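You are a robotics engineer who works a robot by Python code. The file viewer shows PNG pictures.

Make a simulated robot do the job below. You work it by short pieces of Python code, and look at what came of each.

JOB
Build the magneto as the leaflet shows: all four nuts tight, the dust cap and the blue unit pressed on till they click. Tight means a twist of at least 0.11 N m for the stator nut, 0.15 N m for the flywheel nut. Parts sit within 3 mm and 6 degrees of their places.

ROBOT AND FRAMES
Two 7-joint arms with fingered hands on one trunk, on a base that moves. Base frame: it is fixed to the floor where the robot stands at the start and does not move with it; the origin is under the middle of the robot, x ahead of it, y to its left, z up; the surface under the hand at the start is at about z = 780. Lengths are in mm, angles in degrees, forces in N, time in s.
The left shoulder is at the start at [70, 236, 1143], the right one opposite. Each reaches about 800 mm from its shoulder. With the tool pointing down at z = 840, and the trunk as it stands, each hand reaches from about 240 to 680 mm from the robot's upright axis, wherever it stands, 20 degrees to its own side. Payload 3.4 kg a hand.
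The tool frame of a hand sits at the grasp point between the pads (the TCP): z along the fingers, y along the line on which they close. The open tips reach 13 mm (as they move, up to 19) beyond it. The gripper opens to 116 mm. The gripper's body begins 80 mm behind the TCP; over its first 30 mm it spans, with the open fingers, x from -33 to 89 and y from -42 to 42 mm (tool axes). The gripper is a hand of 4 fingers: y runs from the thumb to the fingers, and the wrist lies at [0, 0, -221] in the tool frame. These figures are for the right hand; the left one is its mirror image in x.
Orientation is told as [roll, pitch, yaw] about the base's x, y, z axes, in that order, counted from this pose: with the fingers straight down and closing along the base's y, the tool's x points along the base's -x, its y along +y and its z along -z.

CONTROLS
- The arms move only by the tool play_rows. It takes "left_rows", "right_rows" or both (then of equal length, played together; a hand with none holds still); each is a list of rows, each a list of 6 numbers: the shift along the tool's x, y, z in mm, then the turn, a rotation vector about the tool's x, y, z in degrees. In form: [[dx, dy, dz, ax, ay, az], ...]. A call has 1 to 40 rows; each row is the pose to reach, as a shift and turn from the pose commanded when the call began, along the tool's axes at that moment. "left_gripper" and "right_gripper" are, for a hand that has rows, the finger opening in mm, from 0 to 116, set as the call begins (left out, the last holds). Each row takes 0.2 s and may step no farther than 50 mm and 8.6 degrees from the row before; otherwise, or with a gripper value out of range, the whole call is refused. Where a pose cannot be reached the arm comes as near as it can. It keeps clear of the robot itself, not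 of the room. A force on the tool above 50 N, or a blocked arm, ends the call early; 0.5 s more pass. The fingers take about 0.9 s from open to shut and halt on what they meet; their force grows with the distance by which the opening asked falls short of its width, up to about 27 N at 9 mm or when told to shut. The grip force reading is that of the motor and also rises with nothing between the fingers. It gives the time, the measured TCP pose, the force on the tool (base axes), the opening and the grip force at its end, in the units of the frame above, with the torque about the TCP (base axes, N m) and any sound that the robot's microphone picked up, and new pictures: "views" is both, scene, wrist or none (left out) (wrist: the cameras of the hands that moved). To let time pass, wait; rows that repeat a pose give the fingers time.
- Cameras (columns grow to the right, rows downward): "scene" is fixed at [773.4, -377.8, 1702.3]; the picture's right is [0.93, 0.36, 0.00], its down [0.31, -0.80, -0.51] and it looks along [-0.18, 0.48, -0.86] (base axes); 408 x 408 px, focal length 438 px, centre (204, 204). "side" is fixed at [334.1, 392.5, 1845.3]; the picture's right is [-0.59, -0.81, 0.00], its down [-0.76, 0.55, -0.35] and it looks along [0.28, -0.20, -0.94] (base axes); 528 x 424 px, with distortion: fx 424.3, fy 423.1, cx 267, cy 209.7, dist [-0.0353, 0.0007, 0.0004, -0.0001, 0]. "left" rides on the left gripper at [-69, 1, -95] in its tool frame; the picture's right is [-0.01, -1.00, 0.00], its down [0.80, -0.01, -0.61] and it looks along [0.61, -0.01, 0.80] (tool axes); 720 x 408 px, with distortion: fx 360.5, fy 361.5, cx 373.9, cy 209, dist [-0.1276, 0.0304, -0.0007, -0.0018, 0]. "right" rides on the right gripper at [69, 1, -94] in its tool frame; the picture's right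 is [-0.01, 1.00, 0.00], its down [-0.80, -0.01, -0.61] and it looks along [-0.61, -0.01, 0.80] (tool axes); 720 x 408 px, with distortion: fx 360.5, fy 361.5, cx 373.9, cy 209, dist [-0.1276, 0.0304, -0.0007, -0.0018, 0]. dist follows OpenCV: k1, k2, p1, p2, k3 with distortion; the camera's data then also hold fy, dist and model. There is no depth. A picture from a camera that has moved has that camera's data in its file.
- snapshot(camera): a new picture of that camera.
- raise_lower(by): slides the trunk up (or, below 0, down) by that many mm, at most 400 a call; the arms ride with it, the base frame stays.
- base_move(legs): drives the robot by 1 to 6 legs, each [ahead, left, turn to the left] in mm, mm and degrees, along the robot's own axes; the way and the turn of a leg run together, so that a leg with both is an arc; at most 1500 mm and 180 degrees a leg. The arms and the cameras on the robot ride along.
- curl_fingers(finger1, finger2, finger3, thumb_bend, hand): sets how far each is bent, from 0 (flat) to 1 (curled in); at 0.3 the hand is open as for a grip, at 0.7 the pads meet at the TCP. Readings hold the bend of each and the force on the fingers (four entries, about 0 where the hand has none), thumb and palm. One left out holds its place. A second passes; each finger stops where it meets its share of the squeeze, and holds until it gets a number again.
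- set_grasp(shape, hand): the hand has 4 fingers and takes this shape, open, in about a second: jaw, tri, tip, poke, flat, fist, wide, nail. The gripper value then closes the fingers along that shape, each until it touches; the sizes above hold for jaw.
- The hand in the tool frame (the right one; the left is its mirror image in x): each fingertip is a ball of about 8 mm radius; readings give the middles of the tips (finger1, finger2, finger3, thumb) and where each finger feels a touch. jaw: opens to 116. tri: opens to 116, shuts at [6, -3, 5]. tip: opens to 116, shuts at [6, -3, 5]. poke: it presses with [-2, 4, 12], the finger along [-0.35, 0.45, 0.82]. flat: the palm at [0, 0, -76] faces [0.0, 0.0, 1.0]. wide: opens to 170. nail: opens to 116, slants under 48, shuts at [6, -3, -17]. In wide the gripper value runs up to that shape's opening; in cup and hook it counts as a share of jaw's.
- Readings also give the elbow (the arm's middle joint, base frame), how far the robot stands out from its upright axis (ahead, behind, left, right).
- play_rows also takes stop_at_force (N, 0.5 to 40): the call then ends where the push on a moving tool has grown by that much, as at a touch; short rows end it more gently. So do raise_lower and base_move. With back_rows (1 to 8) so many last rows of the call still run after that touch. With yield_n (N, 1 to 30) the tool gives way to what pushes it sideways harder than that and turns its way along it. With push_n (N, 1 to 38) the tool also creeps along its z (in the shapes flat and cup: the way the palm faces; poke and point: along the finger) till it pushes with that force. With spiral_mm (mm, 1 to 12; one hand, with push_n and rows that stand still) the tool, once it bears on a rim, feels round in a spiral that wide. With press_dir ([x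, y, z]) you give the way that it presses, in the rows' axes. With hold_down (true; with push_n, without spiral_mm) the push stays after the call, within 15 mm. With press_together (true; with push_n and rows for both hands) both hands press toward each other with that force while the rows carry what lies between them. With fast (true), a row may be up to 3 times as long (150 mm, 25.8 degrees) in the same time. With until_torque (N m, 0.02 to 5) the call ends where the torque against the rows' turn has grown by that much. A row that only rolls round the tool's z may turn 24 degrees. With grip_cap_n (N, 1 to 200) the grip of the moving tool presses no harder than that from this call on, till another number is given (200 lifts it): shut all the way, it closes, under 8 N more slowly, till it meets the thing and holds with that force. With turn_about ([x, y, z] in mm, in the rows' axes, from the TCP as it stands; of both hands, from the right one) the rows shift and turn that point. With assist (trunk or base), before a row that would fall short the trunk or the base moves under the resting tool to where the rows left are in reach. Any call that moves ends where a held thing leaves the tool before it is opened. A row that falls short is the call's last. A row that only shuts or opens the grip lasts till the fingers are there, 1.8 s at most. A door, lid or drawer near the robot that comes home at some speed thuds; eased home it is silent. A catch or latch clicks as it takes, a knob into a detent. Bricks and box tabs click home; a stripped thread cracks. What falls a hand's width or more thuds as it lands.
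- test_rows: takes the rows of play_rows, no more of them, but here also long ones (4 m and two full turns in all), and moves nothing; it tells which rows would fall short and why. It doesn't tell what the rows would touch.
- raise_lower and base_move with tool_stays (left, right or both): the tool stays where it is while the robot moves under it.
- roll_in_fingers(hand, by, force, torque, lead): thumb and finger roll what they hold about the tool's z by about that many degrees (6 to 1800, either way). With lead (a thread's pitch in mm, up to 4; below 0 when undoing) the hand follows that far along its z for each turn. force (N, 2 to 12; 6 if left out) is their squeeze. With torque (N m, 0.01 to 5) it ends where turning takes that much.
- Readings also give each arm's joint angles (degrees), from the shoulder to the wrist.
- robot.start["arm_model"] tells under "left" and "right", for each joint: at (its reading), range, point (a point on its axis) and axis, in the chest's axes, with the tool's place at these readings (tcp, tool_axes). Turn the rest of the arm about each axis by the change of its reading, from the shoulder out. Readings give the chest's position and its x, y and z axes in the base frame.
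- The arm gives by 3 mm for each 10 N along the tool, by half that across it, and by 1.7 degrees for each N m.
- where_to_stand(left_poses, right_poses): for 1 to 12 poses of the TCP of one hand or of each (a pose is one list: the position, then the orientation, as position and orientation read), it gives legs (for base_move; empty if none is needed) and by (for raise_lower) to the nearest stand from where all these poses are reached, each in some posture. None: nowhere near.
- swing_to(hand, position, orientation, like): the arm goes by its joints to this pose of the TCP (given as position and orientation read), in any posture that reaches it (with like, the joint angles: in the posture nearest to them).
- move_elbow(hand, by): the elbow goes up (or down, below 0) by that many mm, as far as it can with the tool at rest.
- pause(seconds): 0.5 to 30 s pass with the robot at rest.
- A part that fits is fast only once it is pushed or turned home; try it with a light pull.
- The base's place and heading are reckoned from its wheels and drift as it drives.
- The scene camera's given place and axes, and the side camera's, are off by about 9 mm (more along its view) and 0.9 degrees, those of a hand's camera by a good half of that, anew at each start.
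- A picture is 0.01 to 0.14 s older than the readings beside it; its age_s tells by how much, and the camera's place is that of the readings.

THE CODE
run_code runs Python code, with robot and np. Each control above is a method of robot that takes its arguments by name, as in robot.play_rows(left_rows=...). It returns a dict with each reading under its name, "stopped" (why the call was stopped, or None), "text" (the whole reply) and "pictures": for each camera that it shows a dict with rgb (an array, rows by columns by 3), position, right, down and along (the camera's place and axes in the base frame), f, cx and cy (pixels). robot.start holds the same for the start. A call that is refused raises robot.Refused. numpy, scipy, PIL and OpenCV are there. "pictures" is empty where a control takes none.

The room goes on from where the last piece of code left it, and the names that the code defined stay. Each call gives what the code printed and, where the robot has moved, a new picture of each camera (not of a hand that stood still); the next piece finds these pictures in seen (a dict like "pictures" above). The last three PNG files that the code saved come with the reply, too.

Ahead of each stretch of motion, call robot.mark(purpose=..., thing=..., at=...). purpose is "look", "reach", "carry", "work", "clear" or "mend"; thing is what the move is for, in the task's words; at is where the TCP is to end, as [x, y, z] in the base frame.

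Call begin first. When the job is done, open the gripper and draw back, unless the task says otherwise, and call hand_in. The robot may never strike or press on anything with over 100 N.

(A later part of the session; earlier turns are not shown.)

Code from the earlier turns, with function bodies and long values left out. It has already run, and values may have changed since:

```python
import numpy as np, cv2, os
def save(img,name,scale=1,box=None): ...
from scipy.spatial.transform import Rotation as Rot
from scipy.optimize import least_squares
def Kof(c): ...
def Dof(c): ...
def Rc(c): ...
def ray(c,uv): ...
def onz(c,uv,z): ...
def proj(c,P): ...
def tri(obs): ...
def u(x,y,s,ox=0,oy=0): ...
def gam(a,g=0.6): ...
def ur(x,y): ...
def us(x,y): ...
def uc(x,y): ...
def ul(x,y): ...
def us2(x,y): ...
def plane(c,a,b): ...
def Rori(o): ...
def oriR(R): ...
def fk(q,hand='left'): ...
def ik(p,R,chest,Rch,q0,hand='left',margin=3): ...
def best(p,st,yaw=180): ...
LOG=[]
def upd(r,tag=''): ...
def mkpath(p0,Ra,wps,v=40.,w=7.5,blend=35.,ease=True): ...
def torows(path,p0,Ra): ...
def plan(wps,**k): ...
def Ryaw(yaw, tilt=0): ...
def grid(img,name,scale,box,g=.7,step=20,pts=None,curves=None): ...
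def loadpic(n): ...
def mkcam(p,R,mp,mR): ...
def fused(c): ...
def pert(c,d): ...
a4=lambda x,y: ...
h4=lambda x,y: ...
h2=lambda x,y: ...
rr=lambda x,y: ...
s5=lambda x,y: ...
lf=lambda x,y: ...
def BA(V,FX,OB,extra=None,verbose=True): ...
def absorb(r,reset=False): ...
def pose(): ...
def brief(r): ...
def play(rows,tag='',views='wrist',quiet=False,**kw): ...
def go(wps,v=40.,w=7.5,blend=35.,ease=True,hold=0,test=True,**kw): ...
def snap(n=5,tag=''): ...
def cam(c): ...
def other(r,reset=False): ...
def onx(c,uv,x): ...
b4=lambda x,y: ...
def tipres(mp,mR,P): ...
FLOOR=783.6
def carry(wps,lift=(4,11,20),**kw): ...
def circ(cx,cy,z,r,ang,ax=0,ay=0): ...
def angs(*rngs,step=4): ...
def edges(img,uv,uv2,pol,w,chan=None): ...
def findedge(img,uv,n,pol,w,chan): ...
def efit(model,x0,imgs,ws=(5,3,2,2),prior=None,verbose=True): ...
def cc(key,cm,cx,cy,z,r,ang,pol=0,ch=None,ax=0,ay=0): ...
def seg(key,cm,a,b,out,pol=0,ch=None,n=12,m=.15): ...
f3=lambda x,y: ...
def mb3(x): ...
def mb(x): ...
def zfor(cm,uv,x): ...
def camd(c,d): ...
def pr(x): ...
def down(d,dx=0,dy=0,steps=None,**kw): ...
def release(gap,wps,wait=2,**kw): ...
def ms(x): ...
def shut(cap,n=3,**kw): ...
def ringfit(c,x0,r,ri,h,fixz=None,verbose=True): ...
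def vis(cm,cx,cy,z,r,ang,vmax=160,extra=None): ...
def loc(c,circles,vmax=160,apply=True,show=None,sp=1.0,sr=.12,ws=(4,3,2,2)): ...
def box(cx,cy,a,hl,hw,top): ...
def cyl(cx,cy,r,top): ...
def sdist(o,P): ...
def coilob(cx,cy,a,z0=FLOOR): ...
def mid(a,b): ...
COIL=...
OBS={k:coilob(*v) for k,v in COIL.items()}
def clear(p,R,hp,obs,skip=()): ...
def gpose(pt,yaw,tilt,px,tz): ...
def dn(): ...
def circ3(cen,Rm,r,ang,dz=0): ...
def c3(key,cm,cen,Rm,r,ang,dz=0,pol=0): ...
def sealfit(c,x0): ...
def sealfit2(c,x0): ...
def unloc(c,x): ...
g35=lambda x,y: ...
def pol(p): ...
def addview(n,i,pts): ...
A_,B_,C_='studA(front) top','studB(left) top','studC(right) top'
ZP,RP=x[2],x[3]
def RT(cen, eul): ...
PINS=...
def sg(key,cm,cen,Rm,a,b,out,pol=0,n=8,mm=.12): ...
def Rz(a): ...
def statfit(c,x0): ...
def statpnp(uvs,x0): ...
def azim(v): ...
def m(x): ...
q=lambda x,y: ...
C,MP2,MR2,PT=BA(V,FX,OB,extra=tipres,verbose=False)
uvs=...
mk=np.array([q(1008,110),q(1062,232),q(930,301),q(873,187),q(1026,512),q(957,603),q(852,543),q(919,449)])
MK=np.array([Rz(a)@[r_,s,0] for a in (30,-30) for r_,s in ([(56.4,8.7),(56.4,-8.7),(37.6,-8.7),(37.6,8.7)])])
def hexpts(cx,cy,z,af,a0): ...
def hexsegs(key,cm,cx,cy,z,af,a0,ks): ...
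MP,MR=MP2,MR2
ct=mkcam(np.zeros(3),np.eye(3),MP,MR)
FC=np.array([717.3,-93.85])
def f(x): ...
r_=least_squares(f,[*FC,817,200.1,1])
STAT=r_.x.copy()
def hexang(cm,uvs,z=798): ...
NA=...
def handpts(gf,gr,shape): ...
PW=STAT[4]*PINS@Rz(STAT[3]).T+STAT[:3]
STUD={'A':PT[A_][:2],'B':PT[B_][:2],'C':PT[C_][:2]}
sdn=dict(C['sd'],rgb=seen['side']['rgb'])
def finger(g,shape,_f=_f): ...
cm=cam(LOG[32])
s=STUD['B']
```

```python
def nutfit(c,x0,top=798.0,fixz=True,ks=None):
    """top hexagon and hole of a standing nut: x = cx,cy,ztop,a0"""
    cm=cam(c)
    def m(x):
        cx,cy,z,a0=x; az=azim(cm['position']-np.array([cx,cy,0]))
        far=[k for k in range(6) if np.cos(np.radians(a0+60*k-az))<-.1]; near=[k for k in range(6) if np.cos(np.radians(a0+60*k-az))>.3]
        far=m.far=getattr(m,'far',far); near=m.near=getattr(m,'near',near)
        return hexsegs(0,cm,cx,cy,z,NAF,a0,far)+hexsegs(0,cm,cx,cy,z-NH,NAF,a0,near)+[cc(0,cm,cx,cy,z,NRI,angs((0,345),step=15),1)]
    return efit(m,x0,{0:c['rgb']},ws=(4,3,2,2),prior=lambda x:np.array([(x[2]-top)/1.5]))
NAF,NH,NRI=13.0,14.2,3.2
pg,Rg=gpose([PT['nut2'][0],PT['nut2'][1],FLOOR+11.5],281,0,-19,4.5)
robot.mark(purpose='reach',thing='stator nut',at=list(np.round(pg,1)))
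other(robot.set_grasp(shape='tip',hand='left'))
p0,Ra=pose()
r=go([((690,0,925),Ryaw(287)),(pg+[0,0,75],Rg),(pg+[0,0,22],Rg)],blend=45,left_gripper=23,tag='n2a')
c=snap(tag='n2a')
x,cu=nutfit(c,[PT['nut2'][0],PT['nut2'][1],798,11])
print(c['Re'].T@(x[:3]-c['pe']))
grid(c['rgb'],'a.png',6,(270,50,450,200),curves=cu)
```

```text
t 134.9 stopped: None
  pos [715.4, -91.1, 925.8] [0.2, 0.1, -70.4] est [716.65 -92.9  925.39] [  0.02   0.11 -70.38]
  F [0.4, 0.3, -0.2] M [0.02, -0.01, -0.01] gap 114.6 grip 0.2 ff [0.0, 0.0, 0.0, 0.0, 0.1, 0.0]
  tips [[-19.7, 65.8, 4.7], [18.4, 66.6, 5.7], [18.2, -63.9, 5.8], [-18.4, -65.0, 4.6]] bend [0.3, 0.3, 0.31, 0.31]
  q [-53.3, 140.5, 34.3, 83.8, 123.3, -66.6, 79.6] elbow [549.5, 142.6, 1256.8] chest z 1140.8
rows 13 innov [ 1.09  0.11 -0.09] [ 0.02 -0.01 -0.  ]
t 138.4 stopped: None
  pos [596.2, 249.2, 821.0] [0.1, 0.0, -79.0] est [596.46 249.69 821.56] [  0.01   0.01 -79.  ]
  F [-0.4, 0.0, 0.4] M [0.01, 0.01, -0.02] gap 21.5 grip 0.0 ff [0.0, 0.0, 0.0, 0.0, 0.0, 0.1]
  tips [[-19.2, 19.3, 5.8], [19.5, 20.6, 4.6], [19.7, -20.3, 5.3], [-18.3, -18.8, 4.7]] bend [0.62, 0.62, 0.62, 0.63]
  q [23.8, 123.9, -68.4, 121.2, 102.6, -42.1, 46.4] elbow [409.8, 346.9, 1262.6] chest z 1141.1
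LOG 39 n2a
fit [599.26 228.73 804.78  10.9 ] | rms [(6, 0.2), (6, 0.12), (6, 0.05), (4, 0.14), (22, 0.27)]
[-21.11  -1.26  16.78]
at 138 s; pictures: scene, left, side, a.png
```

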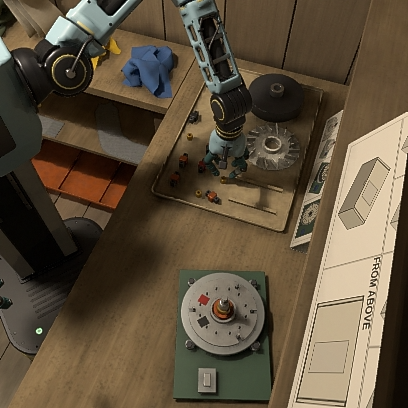

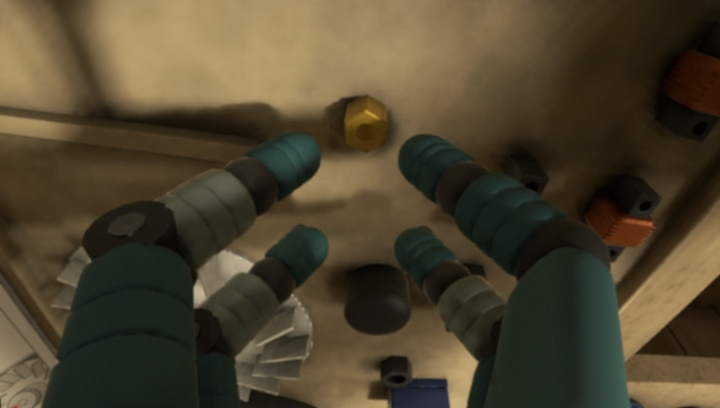

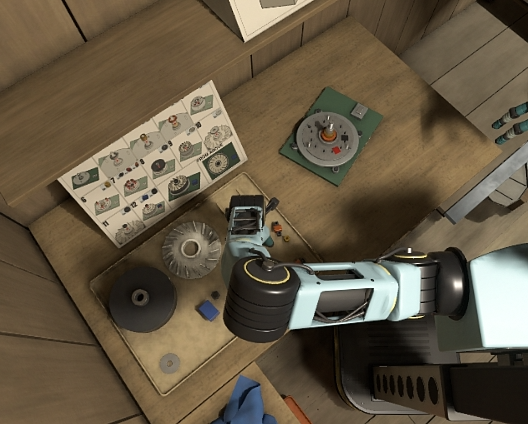

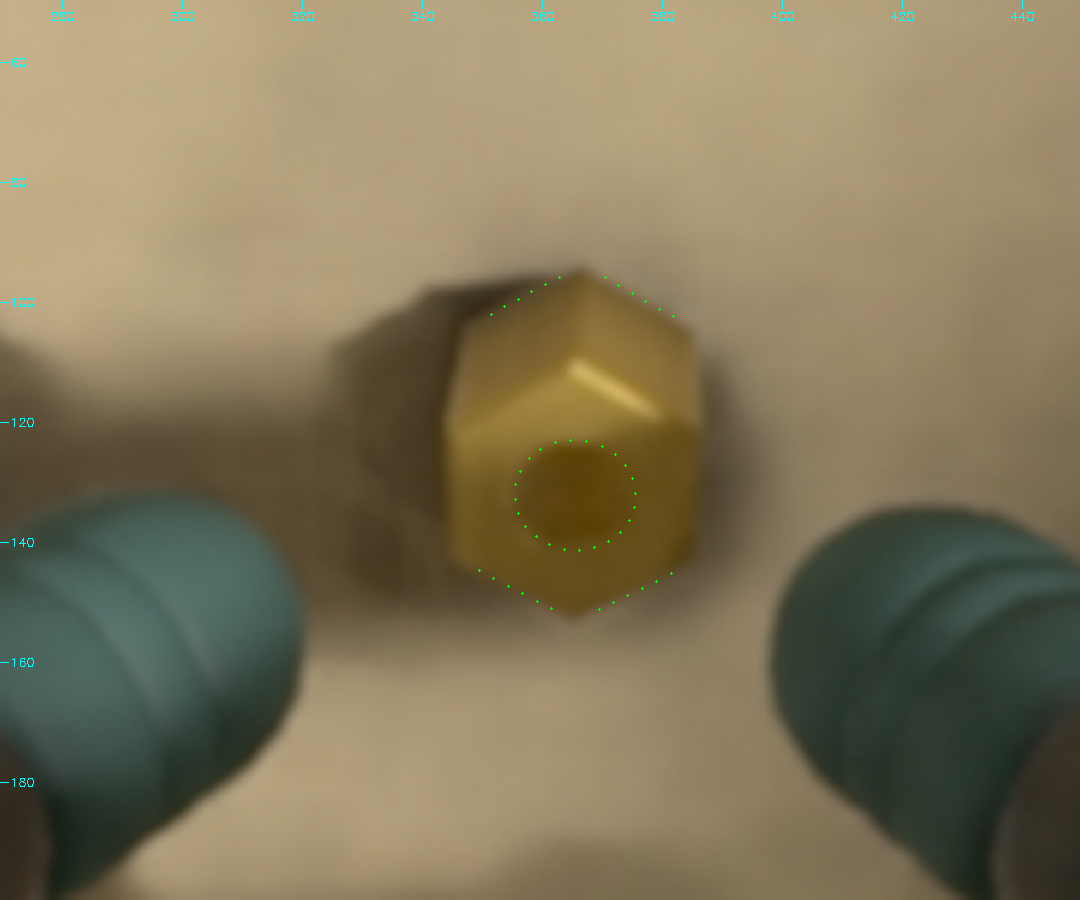

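```python
NAF,NH,NRI=13.85,15.0,3.4
x,cu=nutfit(c,[PT['nut2'][0],PT['nut2'][1],798.6,11],top=798.6)
t=c['Re'].T@(x[:3]-c['pe']); print(t)
d=c['Re']@[t[0]+19,t[1],0]
r=down(t[2]+3.3-4.8,dx=d[0],dy=d[1],steps=[3,5,5,4,3,2],stop_at_force=3,tag='n2b',views='none')
r=play([[0,0,0,0,0,0]],left_gripper=4,grip_cap_n=12,tag='n2c')
c=snap(tag='n2c')
grid(c['rgb'],'a.png',6,(270,90,450,230))
```

```text
fit [598.85 231.79 798.34  10.95] | rms [(6, 0.18), (6, 0.09), (6, 0.07), (4, 0.1), (22, 0.28)]
[-18.02  -1.08  23.22]
rows 6 innov [ 0.48  0.26 -2.15] [ 0.01 -0.09  0.  ]
t 140.1 stopped: None
  pos [595.7, 250.7, 797.7] [0.1, 0.0, -79.0] est [595.3  250.49 799.49] [  0.02   0.   -79.  ]
  F [-0.5, 0.0, -0.1] M [-0.02, 0.0, 0.0] gap 21.5 grip 0.0 ff [0.0, 0.0, 0.1, 0.0, 0.0, 0.0]
  tips [[-19.2, 19.3, 5.8], [19.5, 20.6, 4.6], [19.7, -20.3, 5.3], [-18.3, -18.8, 4.7]] bend [0.62, 0.62, 0.62, 0.63]
  q [21.9, 120.7, -69.5, 119.7, 99.2, -39.4, 48.8] elbow [420.5, 349.9, 1251.8] chest z 1141.1
rows 1 innov [ 0.36 -0.31 -1.57] [ 0.03 -0.02 -0.04]
t 141.4 stopped: None
  pos [595.5, 250.5, 797.6] [0.1, 0.0, -79.0] est [595.39 250.41 799.1 ] [  0.03   0.01 -79.01]
  F [0.7, -0.2, 0.0] M [0.0, 0.01, -0.02] gap 9.2 grip 12.1 ff [11.3, 0.1, 0.0, 0.0, 11.2, 0.0]
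  tips [[-18.9, 13.1, 4.3], [18.4, 6.3, 1.7], [17.8, -5.1, 1.6], [-17.8, -10.7, 3.7]] bend [0.67, 0.71, 0.72, 0.67]
  q [21.9, 120.6, -69.5, 119.8, 99.2, -39.4, 48.8] elbow [420.5, 349.9, 1251.8] chest z 1141.1
  * left_mean force [0.06, -0.09, 0.02]
  * left_touch [[-19.6, 7.9, 4.0], None, None, [-17.1, -6.4, 3.9]]
  * right_mean force [-0.09, -0.03, 0.03]
LOG 40 n2c
at 141 s; pictures: scene, left, side, a.png
```

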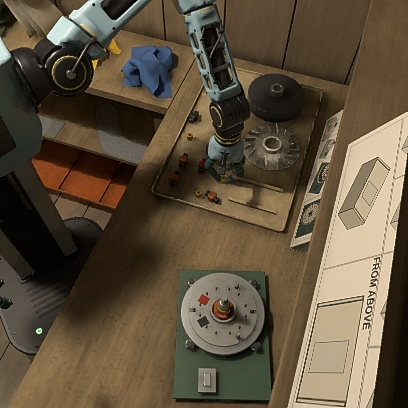

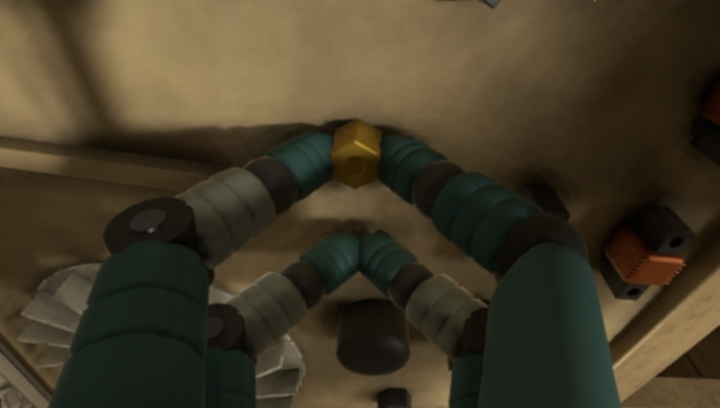

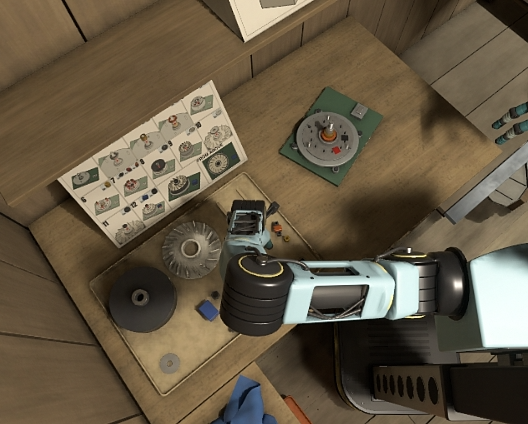

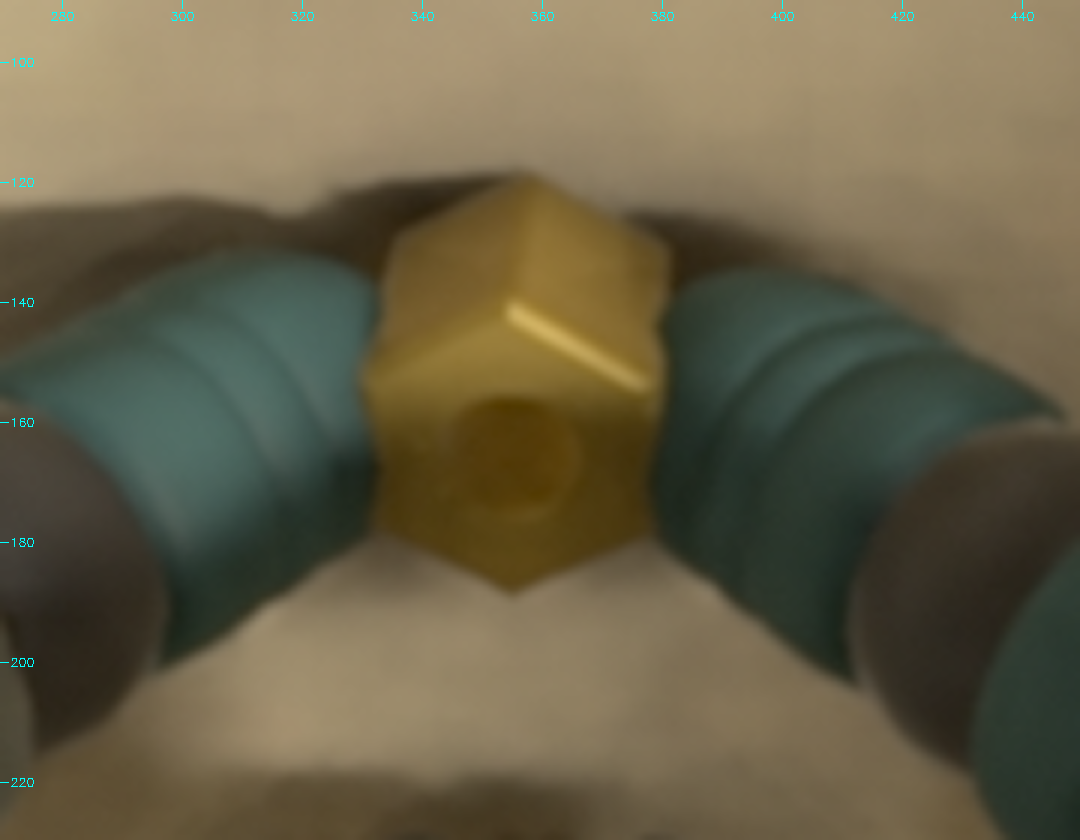

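```python
def nutinhand(c,x0,af=None,h=None,ri=None,ws=(3,2,2)):
    af=af or NAF; h=h or NH; ri=ri or NRI
    def m(x):
        cen=x[:3]; Rm=Rot.from_euler('zyx',x[3:6],degrees=True).as_matrix(); L=[]
        H=np.array(hexpts(0,0,0,af,0))
        for k in range(6):
            n=np.array([np.cos(np.radians(60*k)),np.sin(np.radians(60*k)),0]); a=np.radians(x0[3]+60*k)
            if np.cos(a)>.4: L.append(sg(0,ct,cen,Rm,H[(k-1)%6],H[k],n,0,6,.2))
            if np.cos(a)<-.4: L.append(sg(0,ct,cen,Rm,H[(k-1)%6]+[0,0,h],H[k]+[0,0,h],n,0,6,.2))
        return L+[c3(0,ct,cen,Rm,ri,angs((0,345),step=15),0,1)]
    return efit(m,x0,{0:c['rgb']},ws=ws,prior=lambda x:np.r_[x[4:6]/3,(x[2]-x0[2])/1.]*.5)
xn,cu=nutinhand(c,[-19,1,.5,30,0,0])
def nutbot(xn,h=None): return xn[:3]+Rot.from_euler('zyx',xn[3:6],degrees=True).as_matrix()@[0,0,h or NH]
Rp=Ryaw(260); tg=np.r_[STUD['B'],836+24]-Rp@nutbot(xn); print(tg)
robot.mark(purpose='carry',thing='stator nut',at=[tg[0],tg[1],850])
p0,Ra=pose()
r=carry([(p0+[5,-10,60],Ra),(tg+[-10,40,4],Rp),(tg,Rp)],blend=40,tag='n2d')
c=snap(tag='n2d'); cm=cam(c)
xn,cu=nutinhand(c,xn)
PW=STAT[4]*PINS@Rz(STAT[3]).T+STAT[:3]
grid(c['rgb'],'a.png',4,(190,0,530,230),curves=cu+[proj(cm,circ(*STUD['B'],z,3,angs((0,360),step=30))) for z in (836,818.5)],pts=proj(cm,PW))
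```

```text
fit [-18.78   1.19  -0.02  31.48  -0.1    0.42] | rms [(6, 0.22), (4, 0.08), (5, 0.17), (6, 0.07), (10, 0.24)]
[729.84 -16.4  874.98]
rows 14 innov [-0.53  0.05  0.51] [-0.09  0.09 -0.28]
t 144.8 stopped: None
  pos [728.8, -17.0, 874.9] [-0.1, -0.1, -100.4] est [729.63 -16.38 875.18] [  -0.03   -0.04 -100.11]
  F [0.0, 1.1, -0.8] M [0.01, 0.02, -0.01] gap 9.4 grip 12.1 ff [10.9, 0.0, 0.1, 0.0, 10.9, 0.0]
  tips [[-18.9, 13.1, 4.3], [18.4, 6.3, 1.7], [17.8, -5.1, 1.6], [-17.8, -10.7, 3.7]] bend [0.67, 0.71, 0.72, 0.67]
  q [43.5, 52.6, -31.8, 88.6, 62.3, -105.5, 44.6] elbow [531.2, 213.0, 1029.2] chest z 1141.7
  * left_touch [[-18.4, 8.4, 4.3], None, None, [-18.6, -6.7, 4.1]]
LOG 41 n2d
fit [-18.28   1.26   0.81  31.18   0.58   0.1 ] | rms [(6, 0.13), (6, 0.09), (6, 0.16), (6, 0.12), (21, 0.26)]
at 145 s; pictures: scene, left, side, a.png
```

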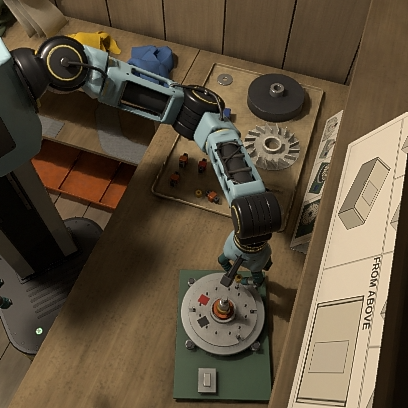

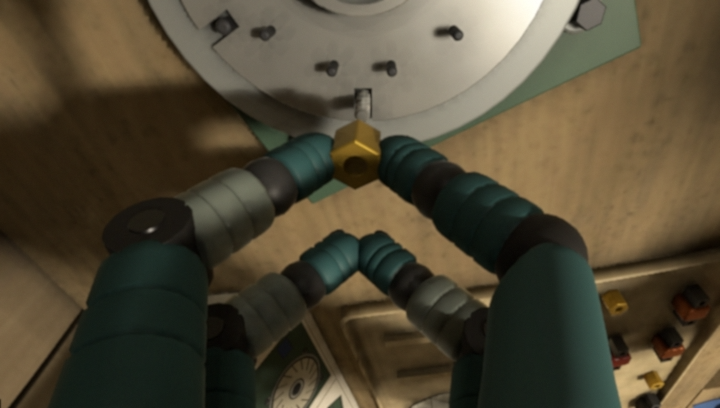

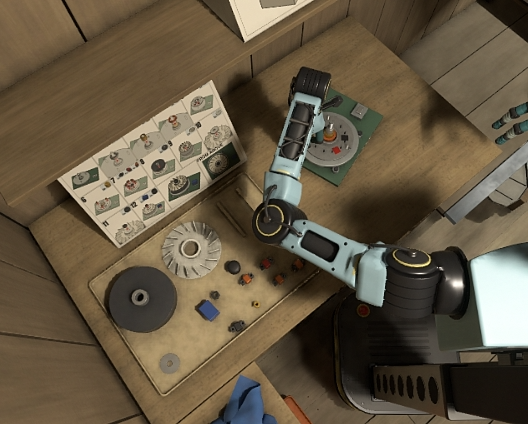

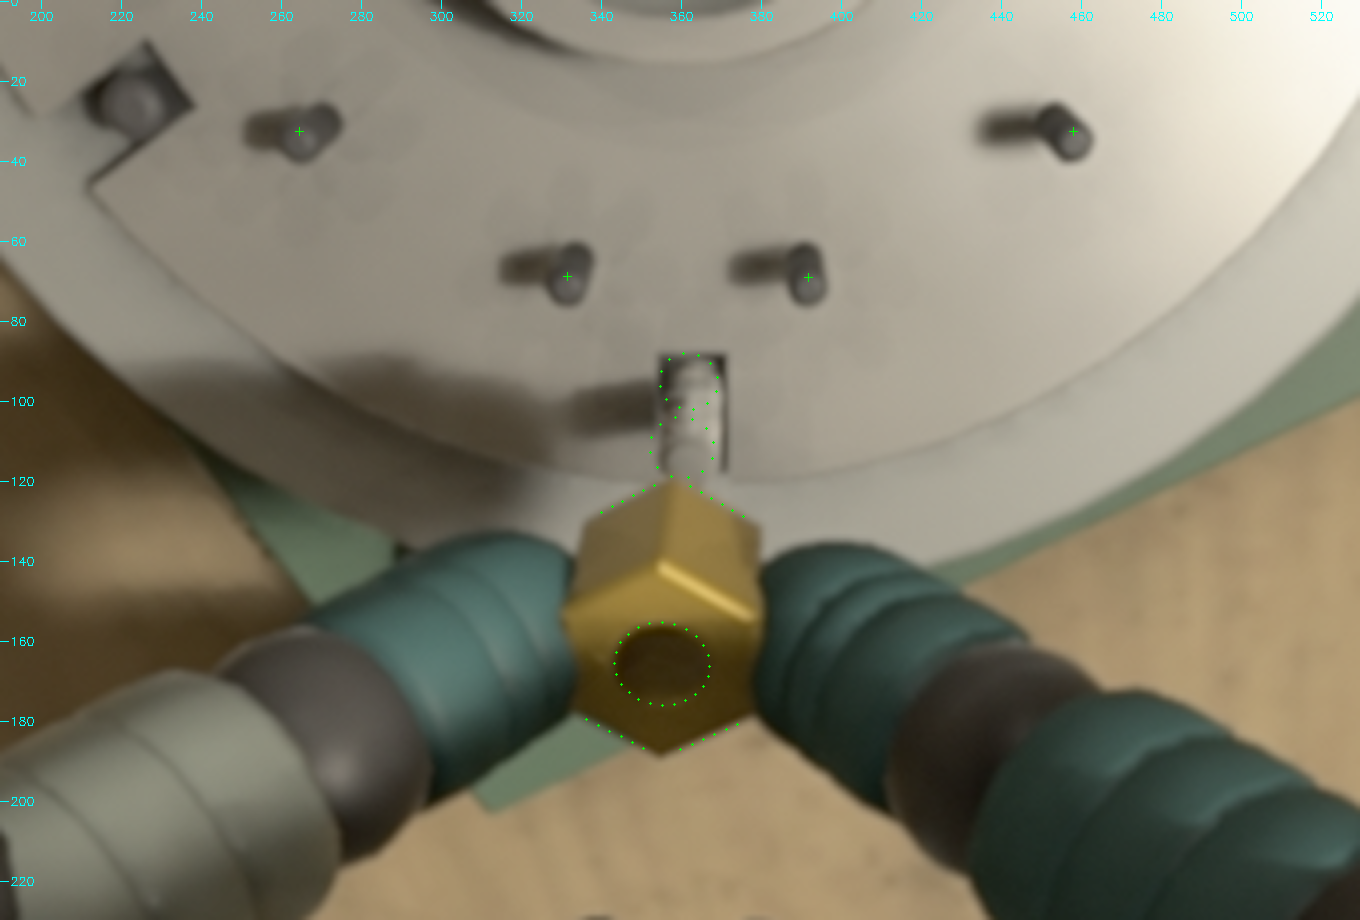

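```python
st=onz(ct,u(688,463,4,190,0),c['pe'][2]-837); nb=nutbot(xn); print(st,nb)
d=c['Re']@[st[0]-nb[0],st[1]-nb[1],0]; print(d)
r=down(st[2]-nb[2]+12,dx=d[0],dy=d[1],steps=[3,5,5,4,2,1.5],stop_at_force=2.5,tag='n2e')
c=snap(tag='n2e'); cm=cam(c)
xn2,cu=nutinhand(c,xn)
grid(c['rgb'],'a.png',6,(260,30,460,210),curves=cu)
```

```text
[-17.65   0.73  38.18] [-18.13   1.24  15.81]
[-0.42  0.56 -0.  ]
rows 16 innov [ 0.8  -0.17  1.36] [-0.03 -0.05 -0.2 ]
t 148.2 stopped: None
  pos [730.7, -15.0, 842.0] [0.0, -0.1, -100.4] est [729.44 -15.87 841.19] [  -0.01   -0.05 -100.17]
  F [-1.0, 1.7, 1.7] M [-0.01, 0.04, -0.02] gap 8.8 grip 11.4 ff [10.2, 0.0, 0.0, 0.0, 11.1, 0.0]
  tips [[-18.9, 13.1, 4.3], [18.4, 6.3, 1.7], [17.8, -5.1, 1.6], [-18.3, -11.6, 4.3]] bend [0.67, 0.71, 0.72, 0.67]
  q [40.3, 52.1, -32.7, 87.2, 60.7, -101.1, 43.7] elbow [531.2, 215.8, 1023.2] chest z 1141.7
  * left_touch [[-18.6, 7.4, 4.4], None, None, [-18.1, -6.9, 3.6]]
LOG 42 n2e
fit [-18.19   0.97   0.85  31.62   1.01  -0.41] | rms [(6, 0.09), (6, 0.14), (6, 0.1), (6, 0.04), (21, 0.21)]
at 148 s; pictures: scene, left, side, a.png
```

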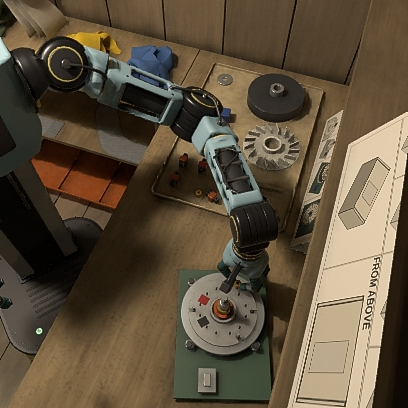

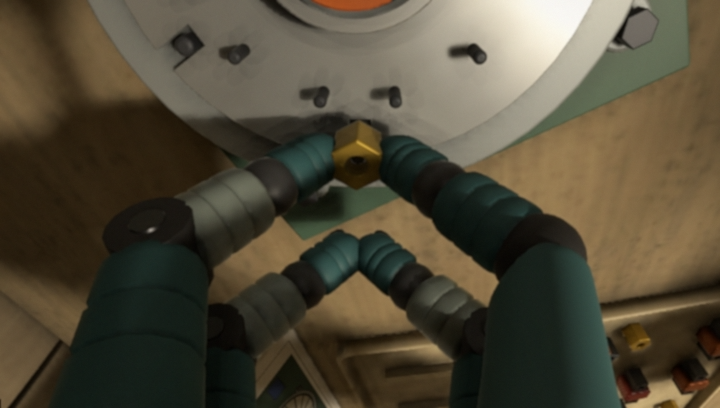

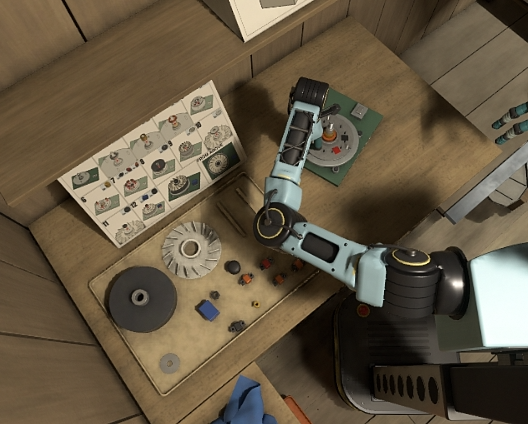

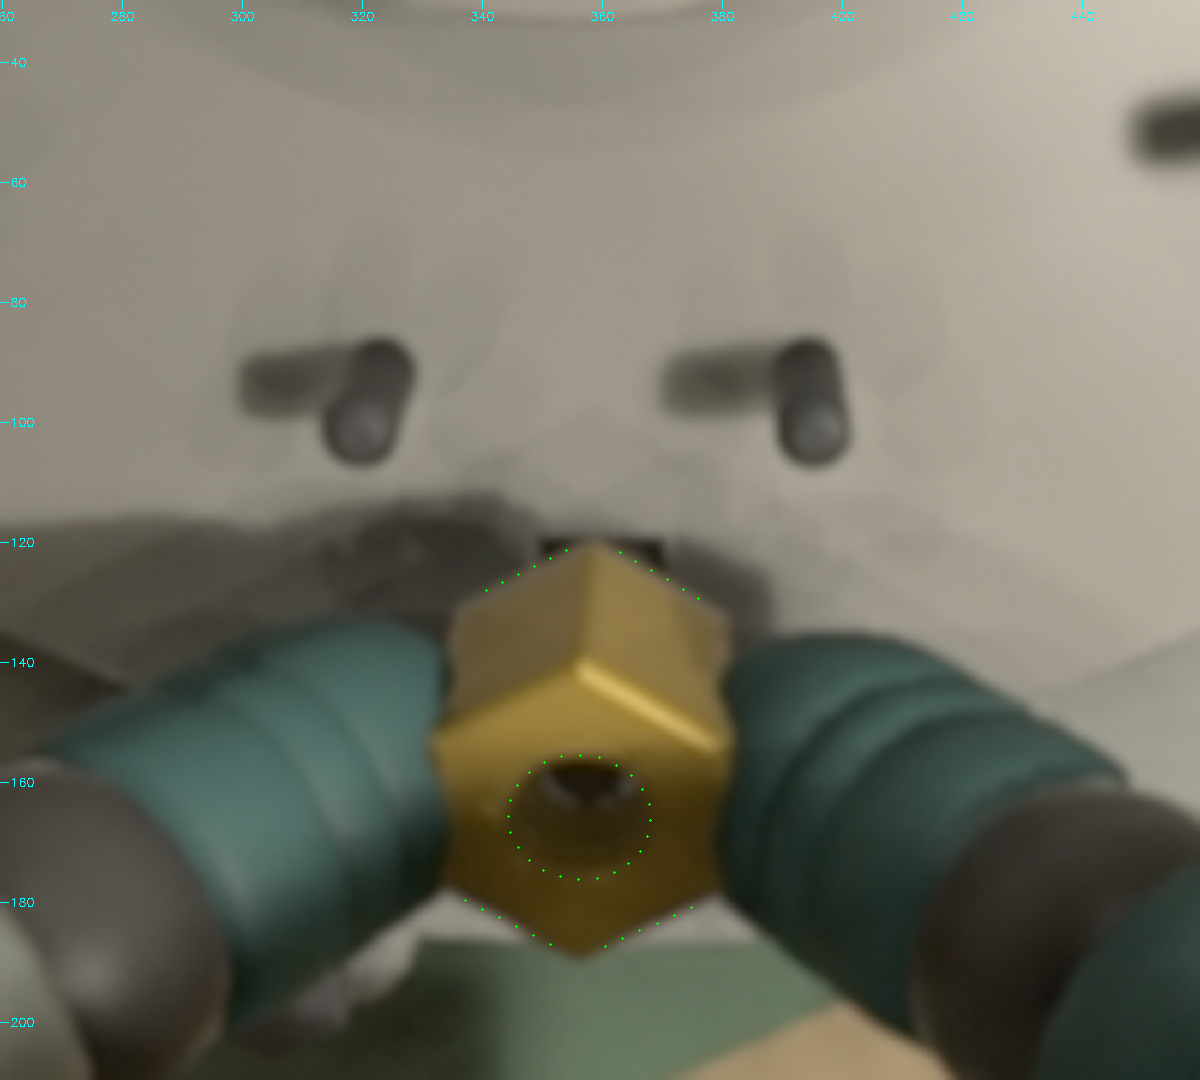

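```python
r=play([[0.3,-0.3,0,0,0,0]]*5,push_n=3,tag='n2f')
c=snap(tag='n2f'); cm=cam(c)
xn2,cu=nutinhand(c,xn)
grid(c['rgb'],'a.png',6,(260,30,460,210),curves=cu)
```

```text
rows 5 innov [ 1.39 -0.34 -4.6 ] [-0.04  0.02 -0.17]
t 149.6 stopped: None
  pos [730.4, -15.6, 836.5] [0.0, -0.1, -100.4] est [730.58 -15.86 836.59] [  -0.03   -0.09 -100.34]
  F [-0.7, 2.8, 0.7] M [0.04, -0.01, -0.01] gap 8.7 grip 12.8 ff [10.8, 0.0, 0.1, 0.0, 10.7, 0.1]
  tips [[-18.9, 13.1, 4.3], [18.4, 6.3, 1.7], [17.8, -5.1, 1.6], [-18.3, -11.6, 4.3]] bend [0.67, 0.71, 0.72, 0.67]
  q [39.7, 52.0, -32.8, 87.1, 60.5, -100.4, 43.7] elbow [531.0, 213.8, 1018.5] chest z 1141.7
  * left_mean force [-0.05, 1.27, 0.18]
  * left_touch [[-18.2, 7.5, 4.1], None, None, [-18.0, -6.6, 4.2]]
  * right_mean force [0.21, 0.03, 0.13]
LOG 43 n2f
fit [-18.71   0.73  -0.32  31.9    0.79  -2.18] | rms [(6, 0.12), (6, 0.22), (5, 0.13), (6, 0.05), (12, 0.97)]
at 150 s; pictures: scene, left, side, a.png
```

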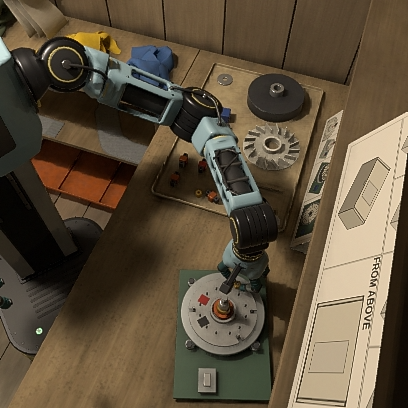

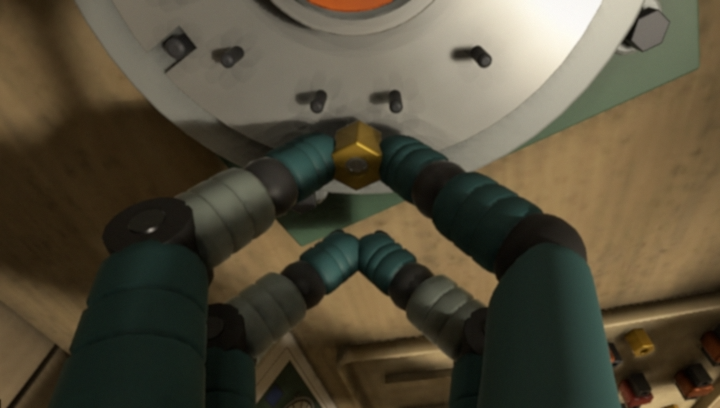

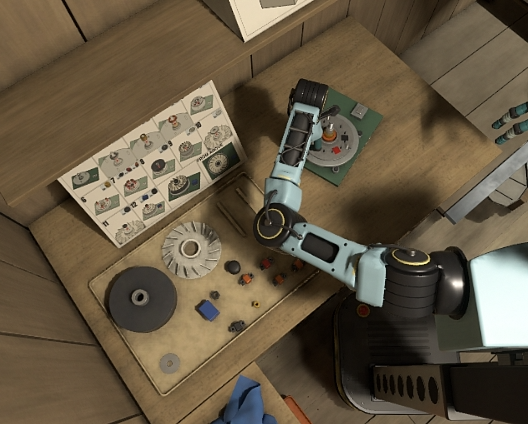

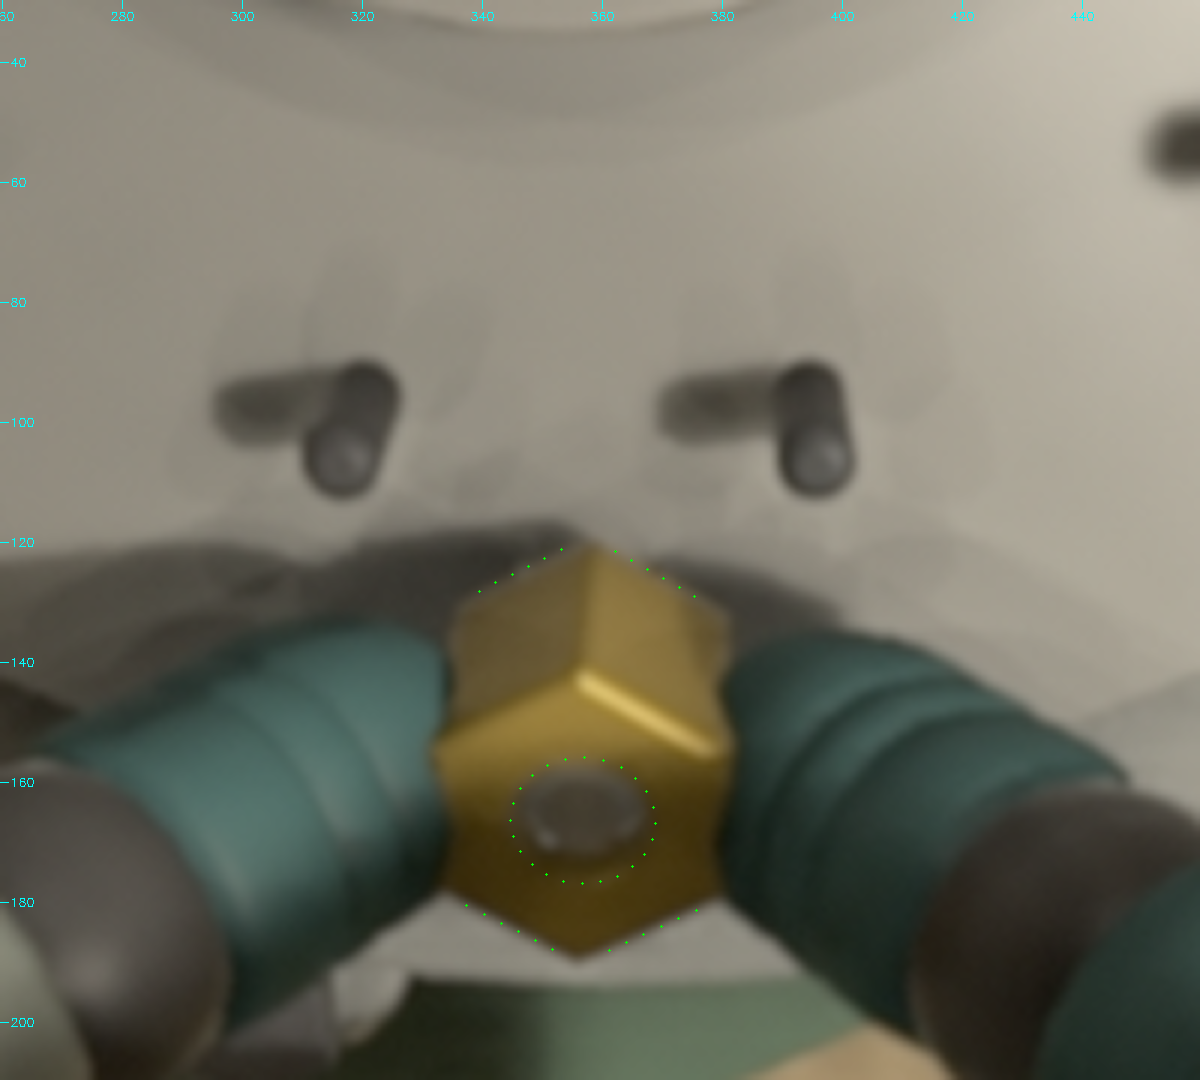

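```python
r=play([[0.4,0,0,0,0,0]]*5,push_n=3,tag='n2g')
c=snap(tag='n2g'); cm=cam(c)
grid(c['rgb'],'a.png',6,(260,30,460,210))
def locpins(c,idx,uvs,extra=None):
    def f(x): 
        return np.r_[(proj(camd(c,x),PW[idx])-np.array(uvs)).ravel(),x[:3]/3*.4,x[3:]/.12*.4]
    r=least_squares(f,np.zeros(6)); print('loc',r.x,np.abs(r.fun[:-6]).max().round(1)); return r.x
def findpins(c,idx,w=5):
    """pin-top centres by their round far edge"""
    cm=cam(c); out=[]
    for i in idx:
        az=azim(PW[i]-cm['position'])
        x,_=efit(lambda x:[cc(0,cm,x[0],x[1],PW[i][2],1.9,angs((az-110,az+110),step=20),1)],PW[i][:2],{0:c['rgb']},ws=(w,3,2),verbose=False)
        out.append(proj(cm,[x[0],x[1],PW[i][2]])[0])
    return np.array(out)
print([ (i,proj(cm,PW[i])[0].round()) for i in range(12)])
```

```text
rows 5 innov [-0.21 -0.57 -0.26] [-0.1   0.03  0.02]
t 150.7 stopped: None
  pos [730.6, -15.6, 836.1] [0.0, -0.2, -100.4] est [730.45 -16.04 836.33] [  -0.04   -0.19 -100.32]
  F [-1.2, 2.4, 2.9] M [-0.01, 0.0, -0.05] gap 8.7 grip 12.3 ff [10.7, 0.1, 0.0, 0.0, 11.8, 0.0]
  tips [[-18.9, 13.1, 4.3], [18.4, 6.3, 1.7], [17.8, -5.1, 1.6], [-18.3, -11.6, 4.3]] bend [0.67, 0.71, 0.72, 0.67]
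  q [39.7, 52.0, -32.8, 86.9, 60.5, -100.2, 43.5] elbow [531.0, 213.8, 1018.5] chest z 1140.9
  * left_mean force [0.13, 2.36, 2.53]
  * left_touch [[-18.5, 8.3, 4.0], None, None, [-18.0, -5.9, 4.0]]
  * right_mean force [0.19, 0.18, -0.12]
LOG 44 n2g
[(0, array([ 561., -370.])), (1, array([ 435., -778.])), (2, array([ 219., -788.])), (3, array([ 124., -377.])), (4, array([ 130., -162.])), (5, array([170., -16.])), (6, array([229.,  61.])), (7, array([319., 107.])), (8, array([398., 107.])), (9, array([487.,  60.])), (10, array([544., -18.])), (11, array([ 574., -163.]))]
at 151 s; pictures: scene, side, a.png
```

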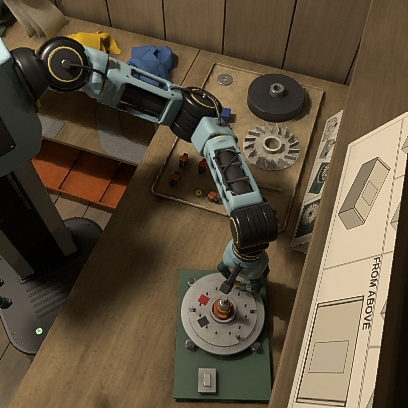

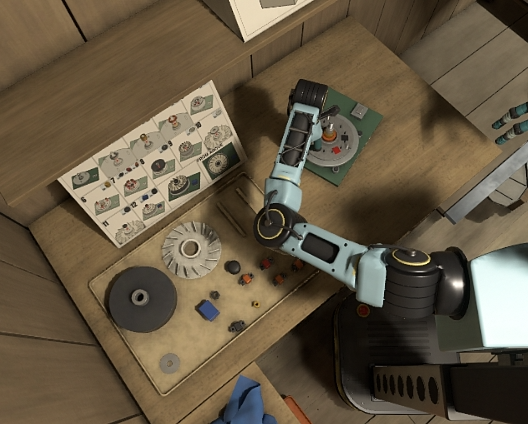

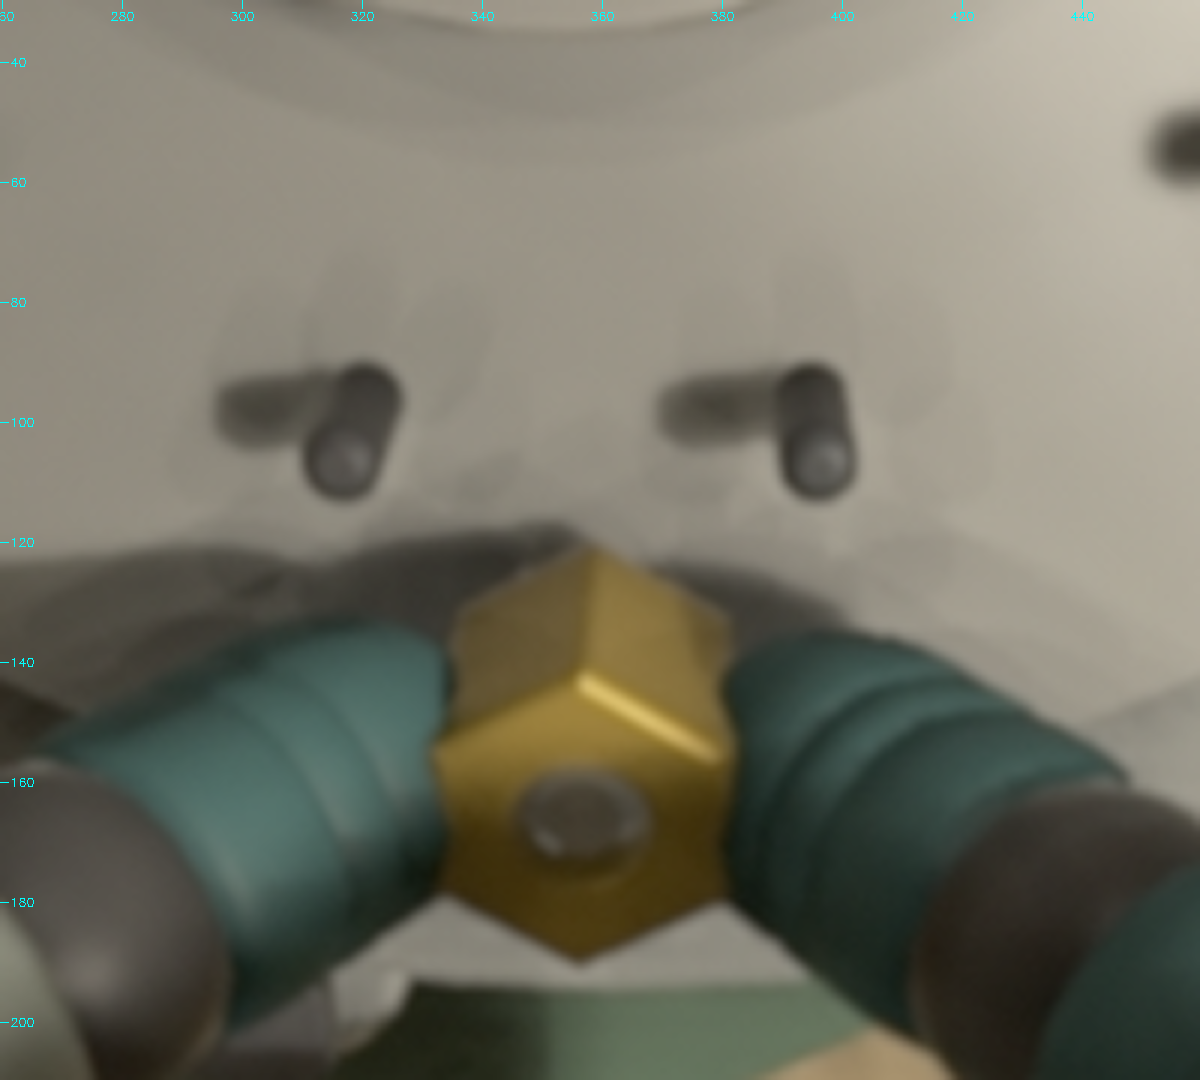

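```python
robot.mark(purpose='work',thing='stator nut',at=[730,-16,834])
r=robot.roll_in_fingers(hand='left',by=150,lead=1.0,torque=0.14)
other(r,reset=True); 
c=snap(tag='n2h')
grid(c['rgb'],'a.png',4,(200,30,520,290))
```

```text
t 160.6 stopped: the grip shut on nothing
  pos [729.8, -16.6, 835.9] [0.5, -0.1, -117.7] est [729.8 -16.6 835.9] [   0.5   -0.1 -117.7]
  F [0.0, 0.4, -0.1] M [0.01, 0.03, -0.04] gap 2.7 grip 9.5 ff [8.5, 0.0, 0.0, 0.1, 8.7, 0.0]
  tips [[-18.5, 18.5, 5.2], [19.0, 6.4, 3.8], [18.2, -5.4, 4.1], [-19.3, -7.0, 5.0]] bend [0.63, 0.71, 0.71, 0.71]
  q [40.3, 53.0, -34.3, 87.2, 61.6, -99.2, 26.5] elbow [526.8, 216.2, 1021.2] chest z 1142.4
  * left_mean force [0.29, 0.04, -0.12]
  * left_touch [[-18.7, 11.9, 5.7], None, None, [-18.7, -2.7, 3.8]]
  * right_mean force [0.04, 0.05, -0.03]
  * fingers rolled 19.0
  * strokes 1
LOG 45 n2h
at 161 s; pictures: scene, left, side, a.png
```

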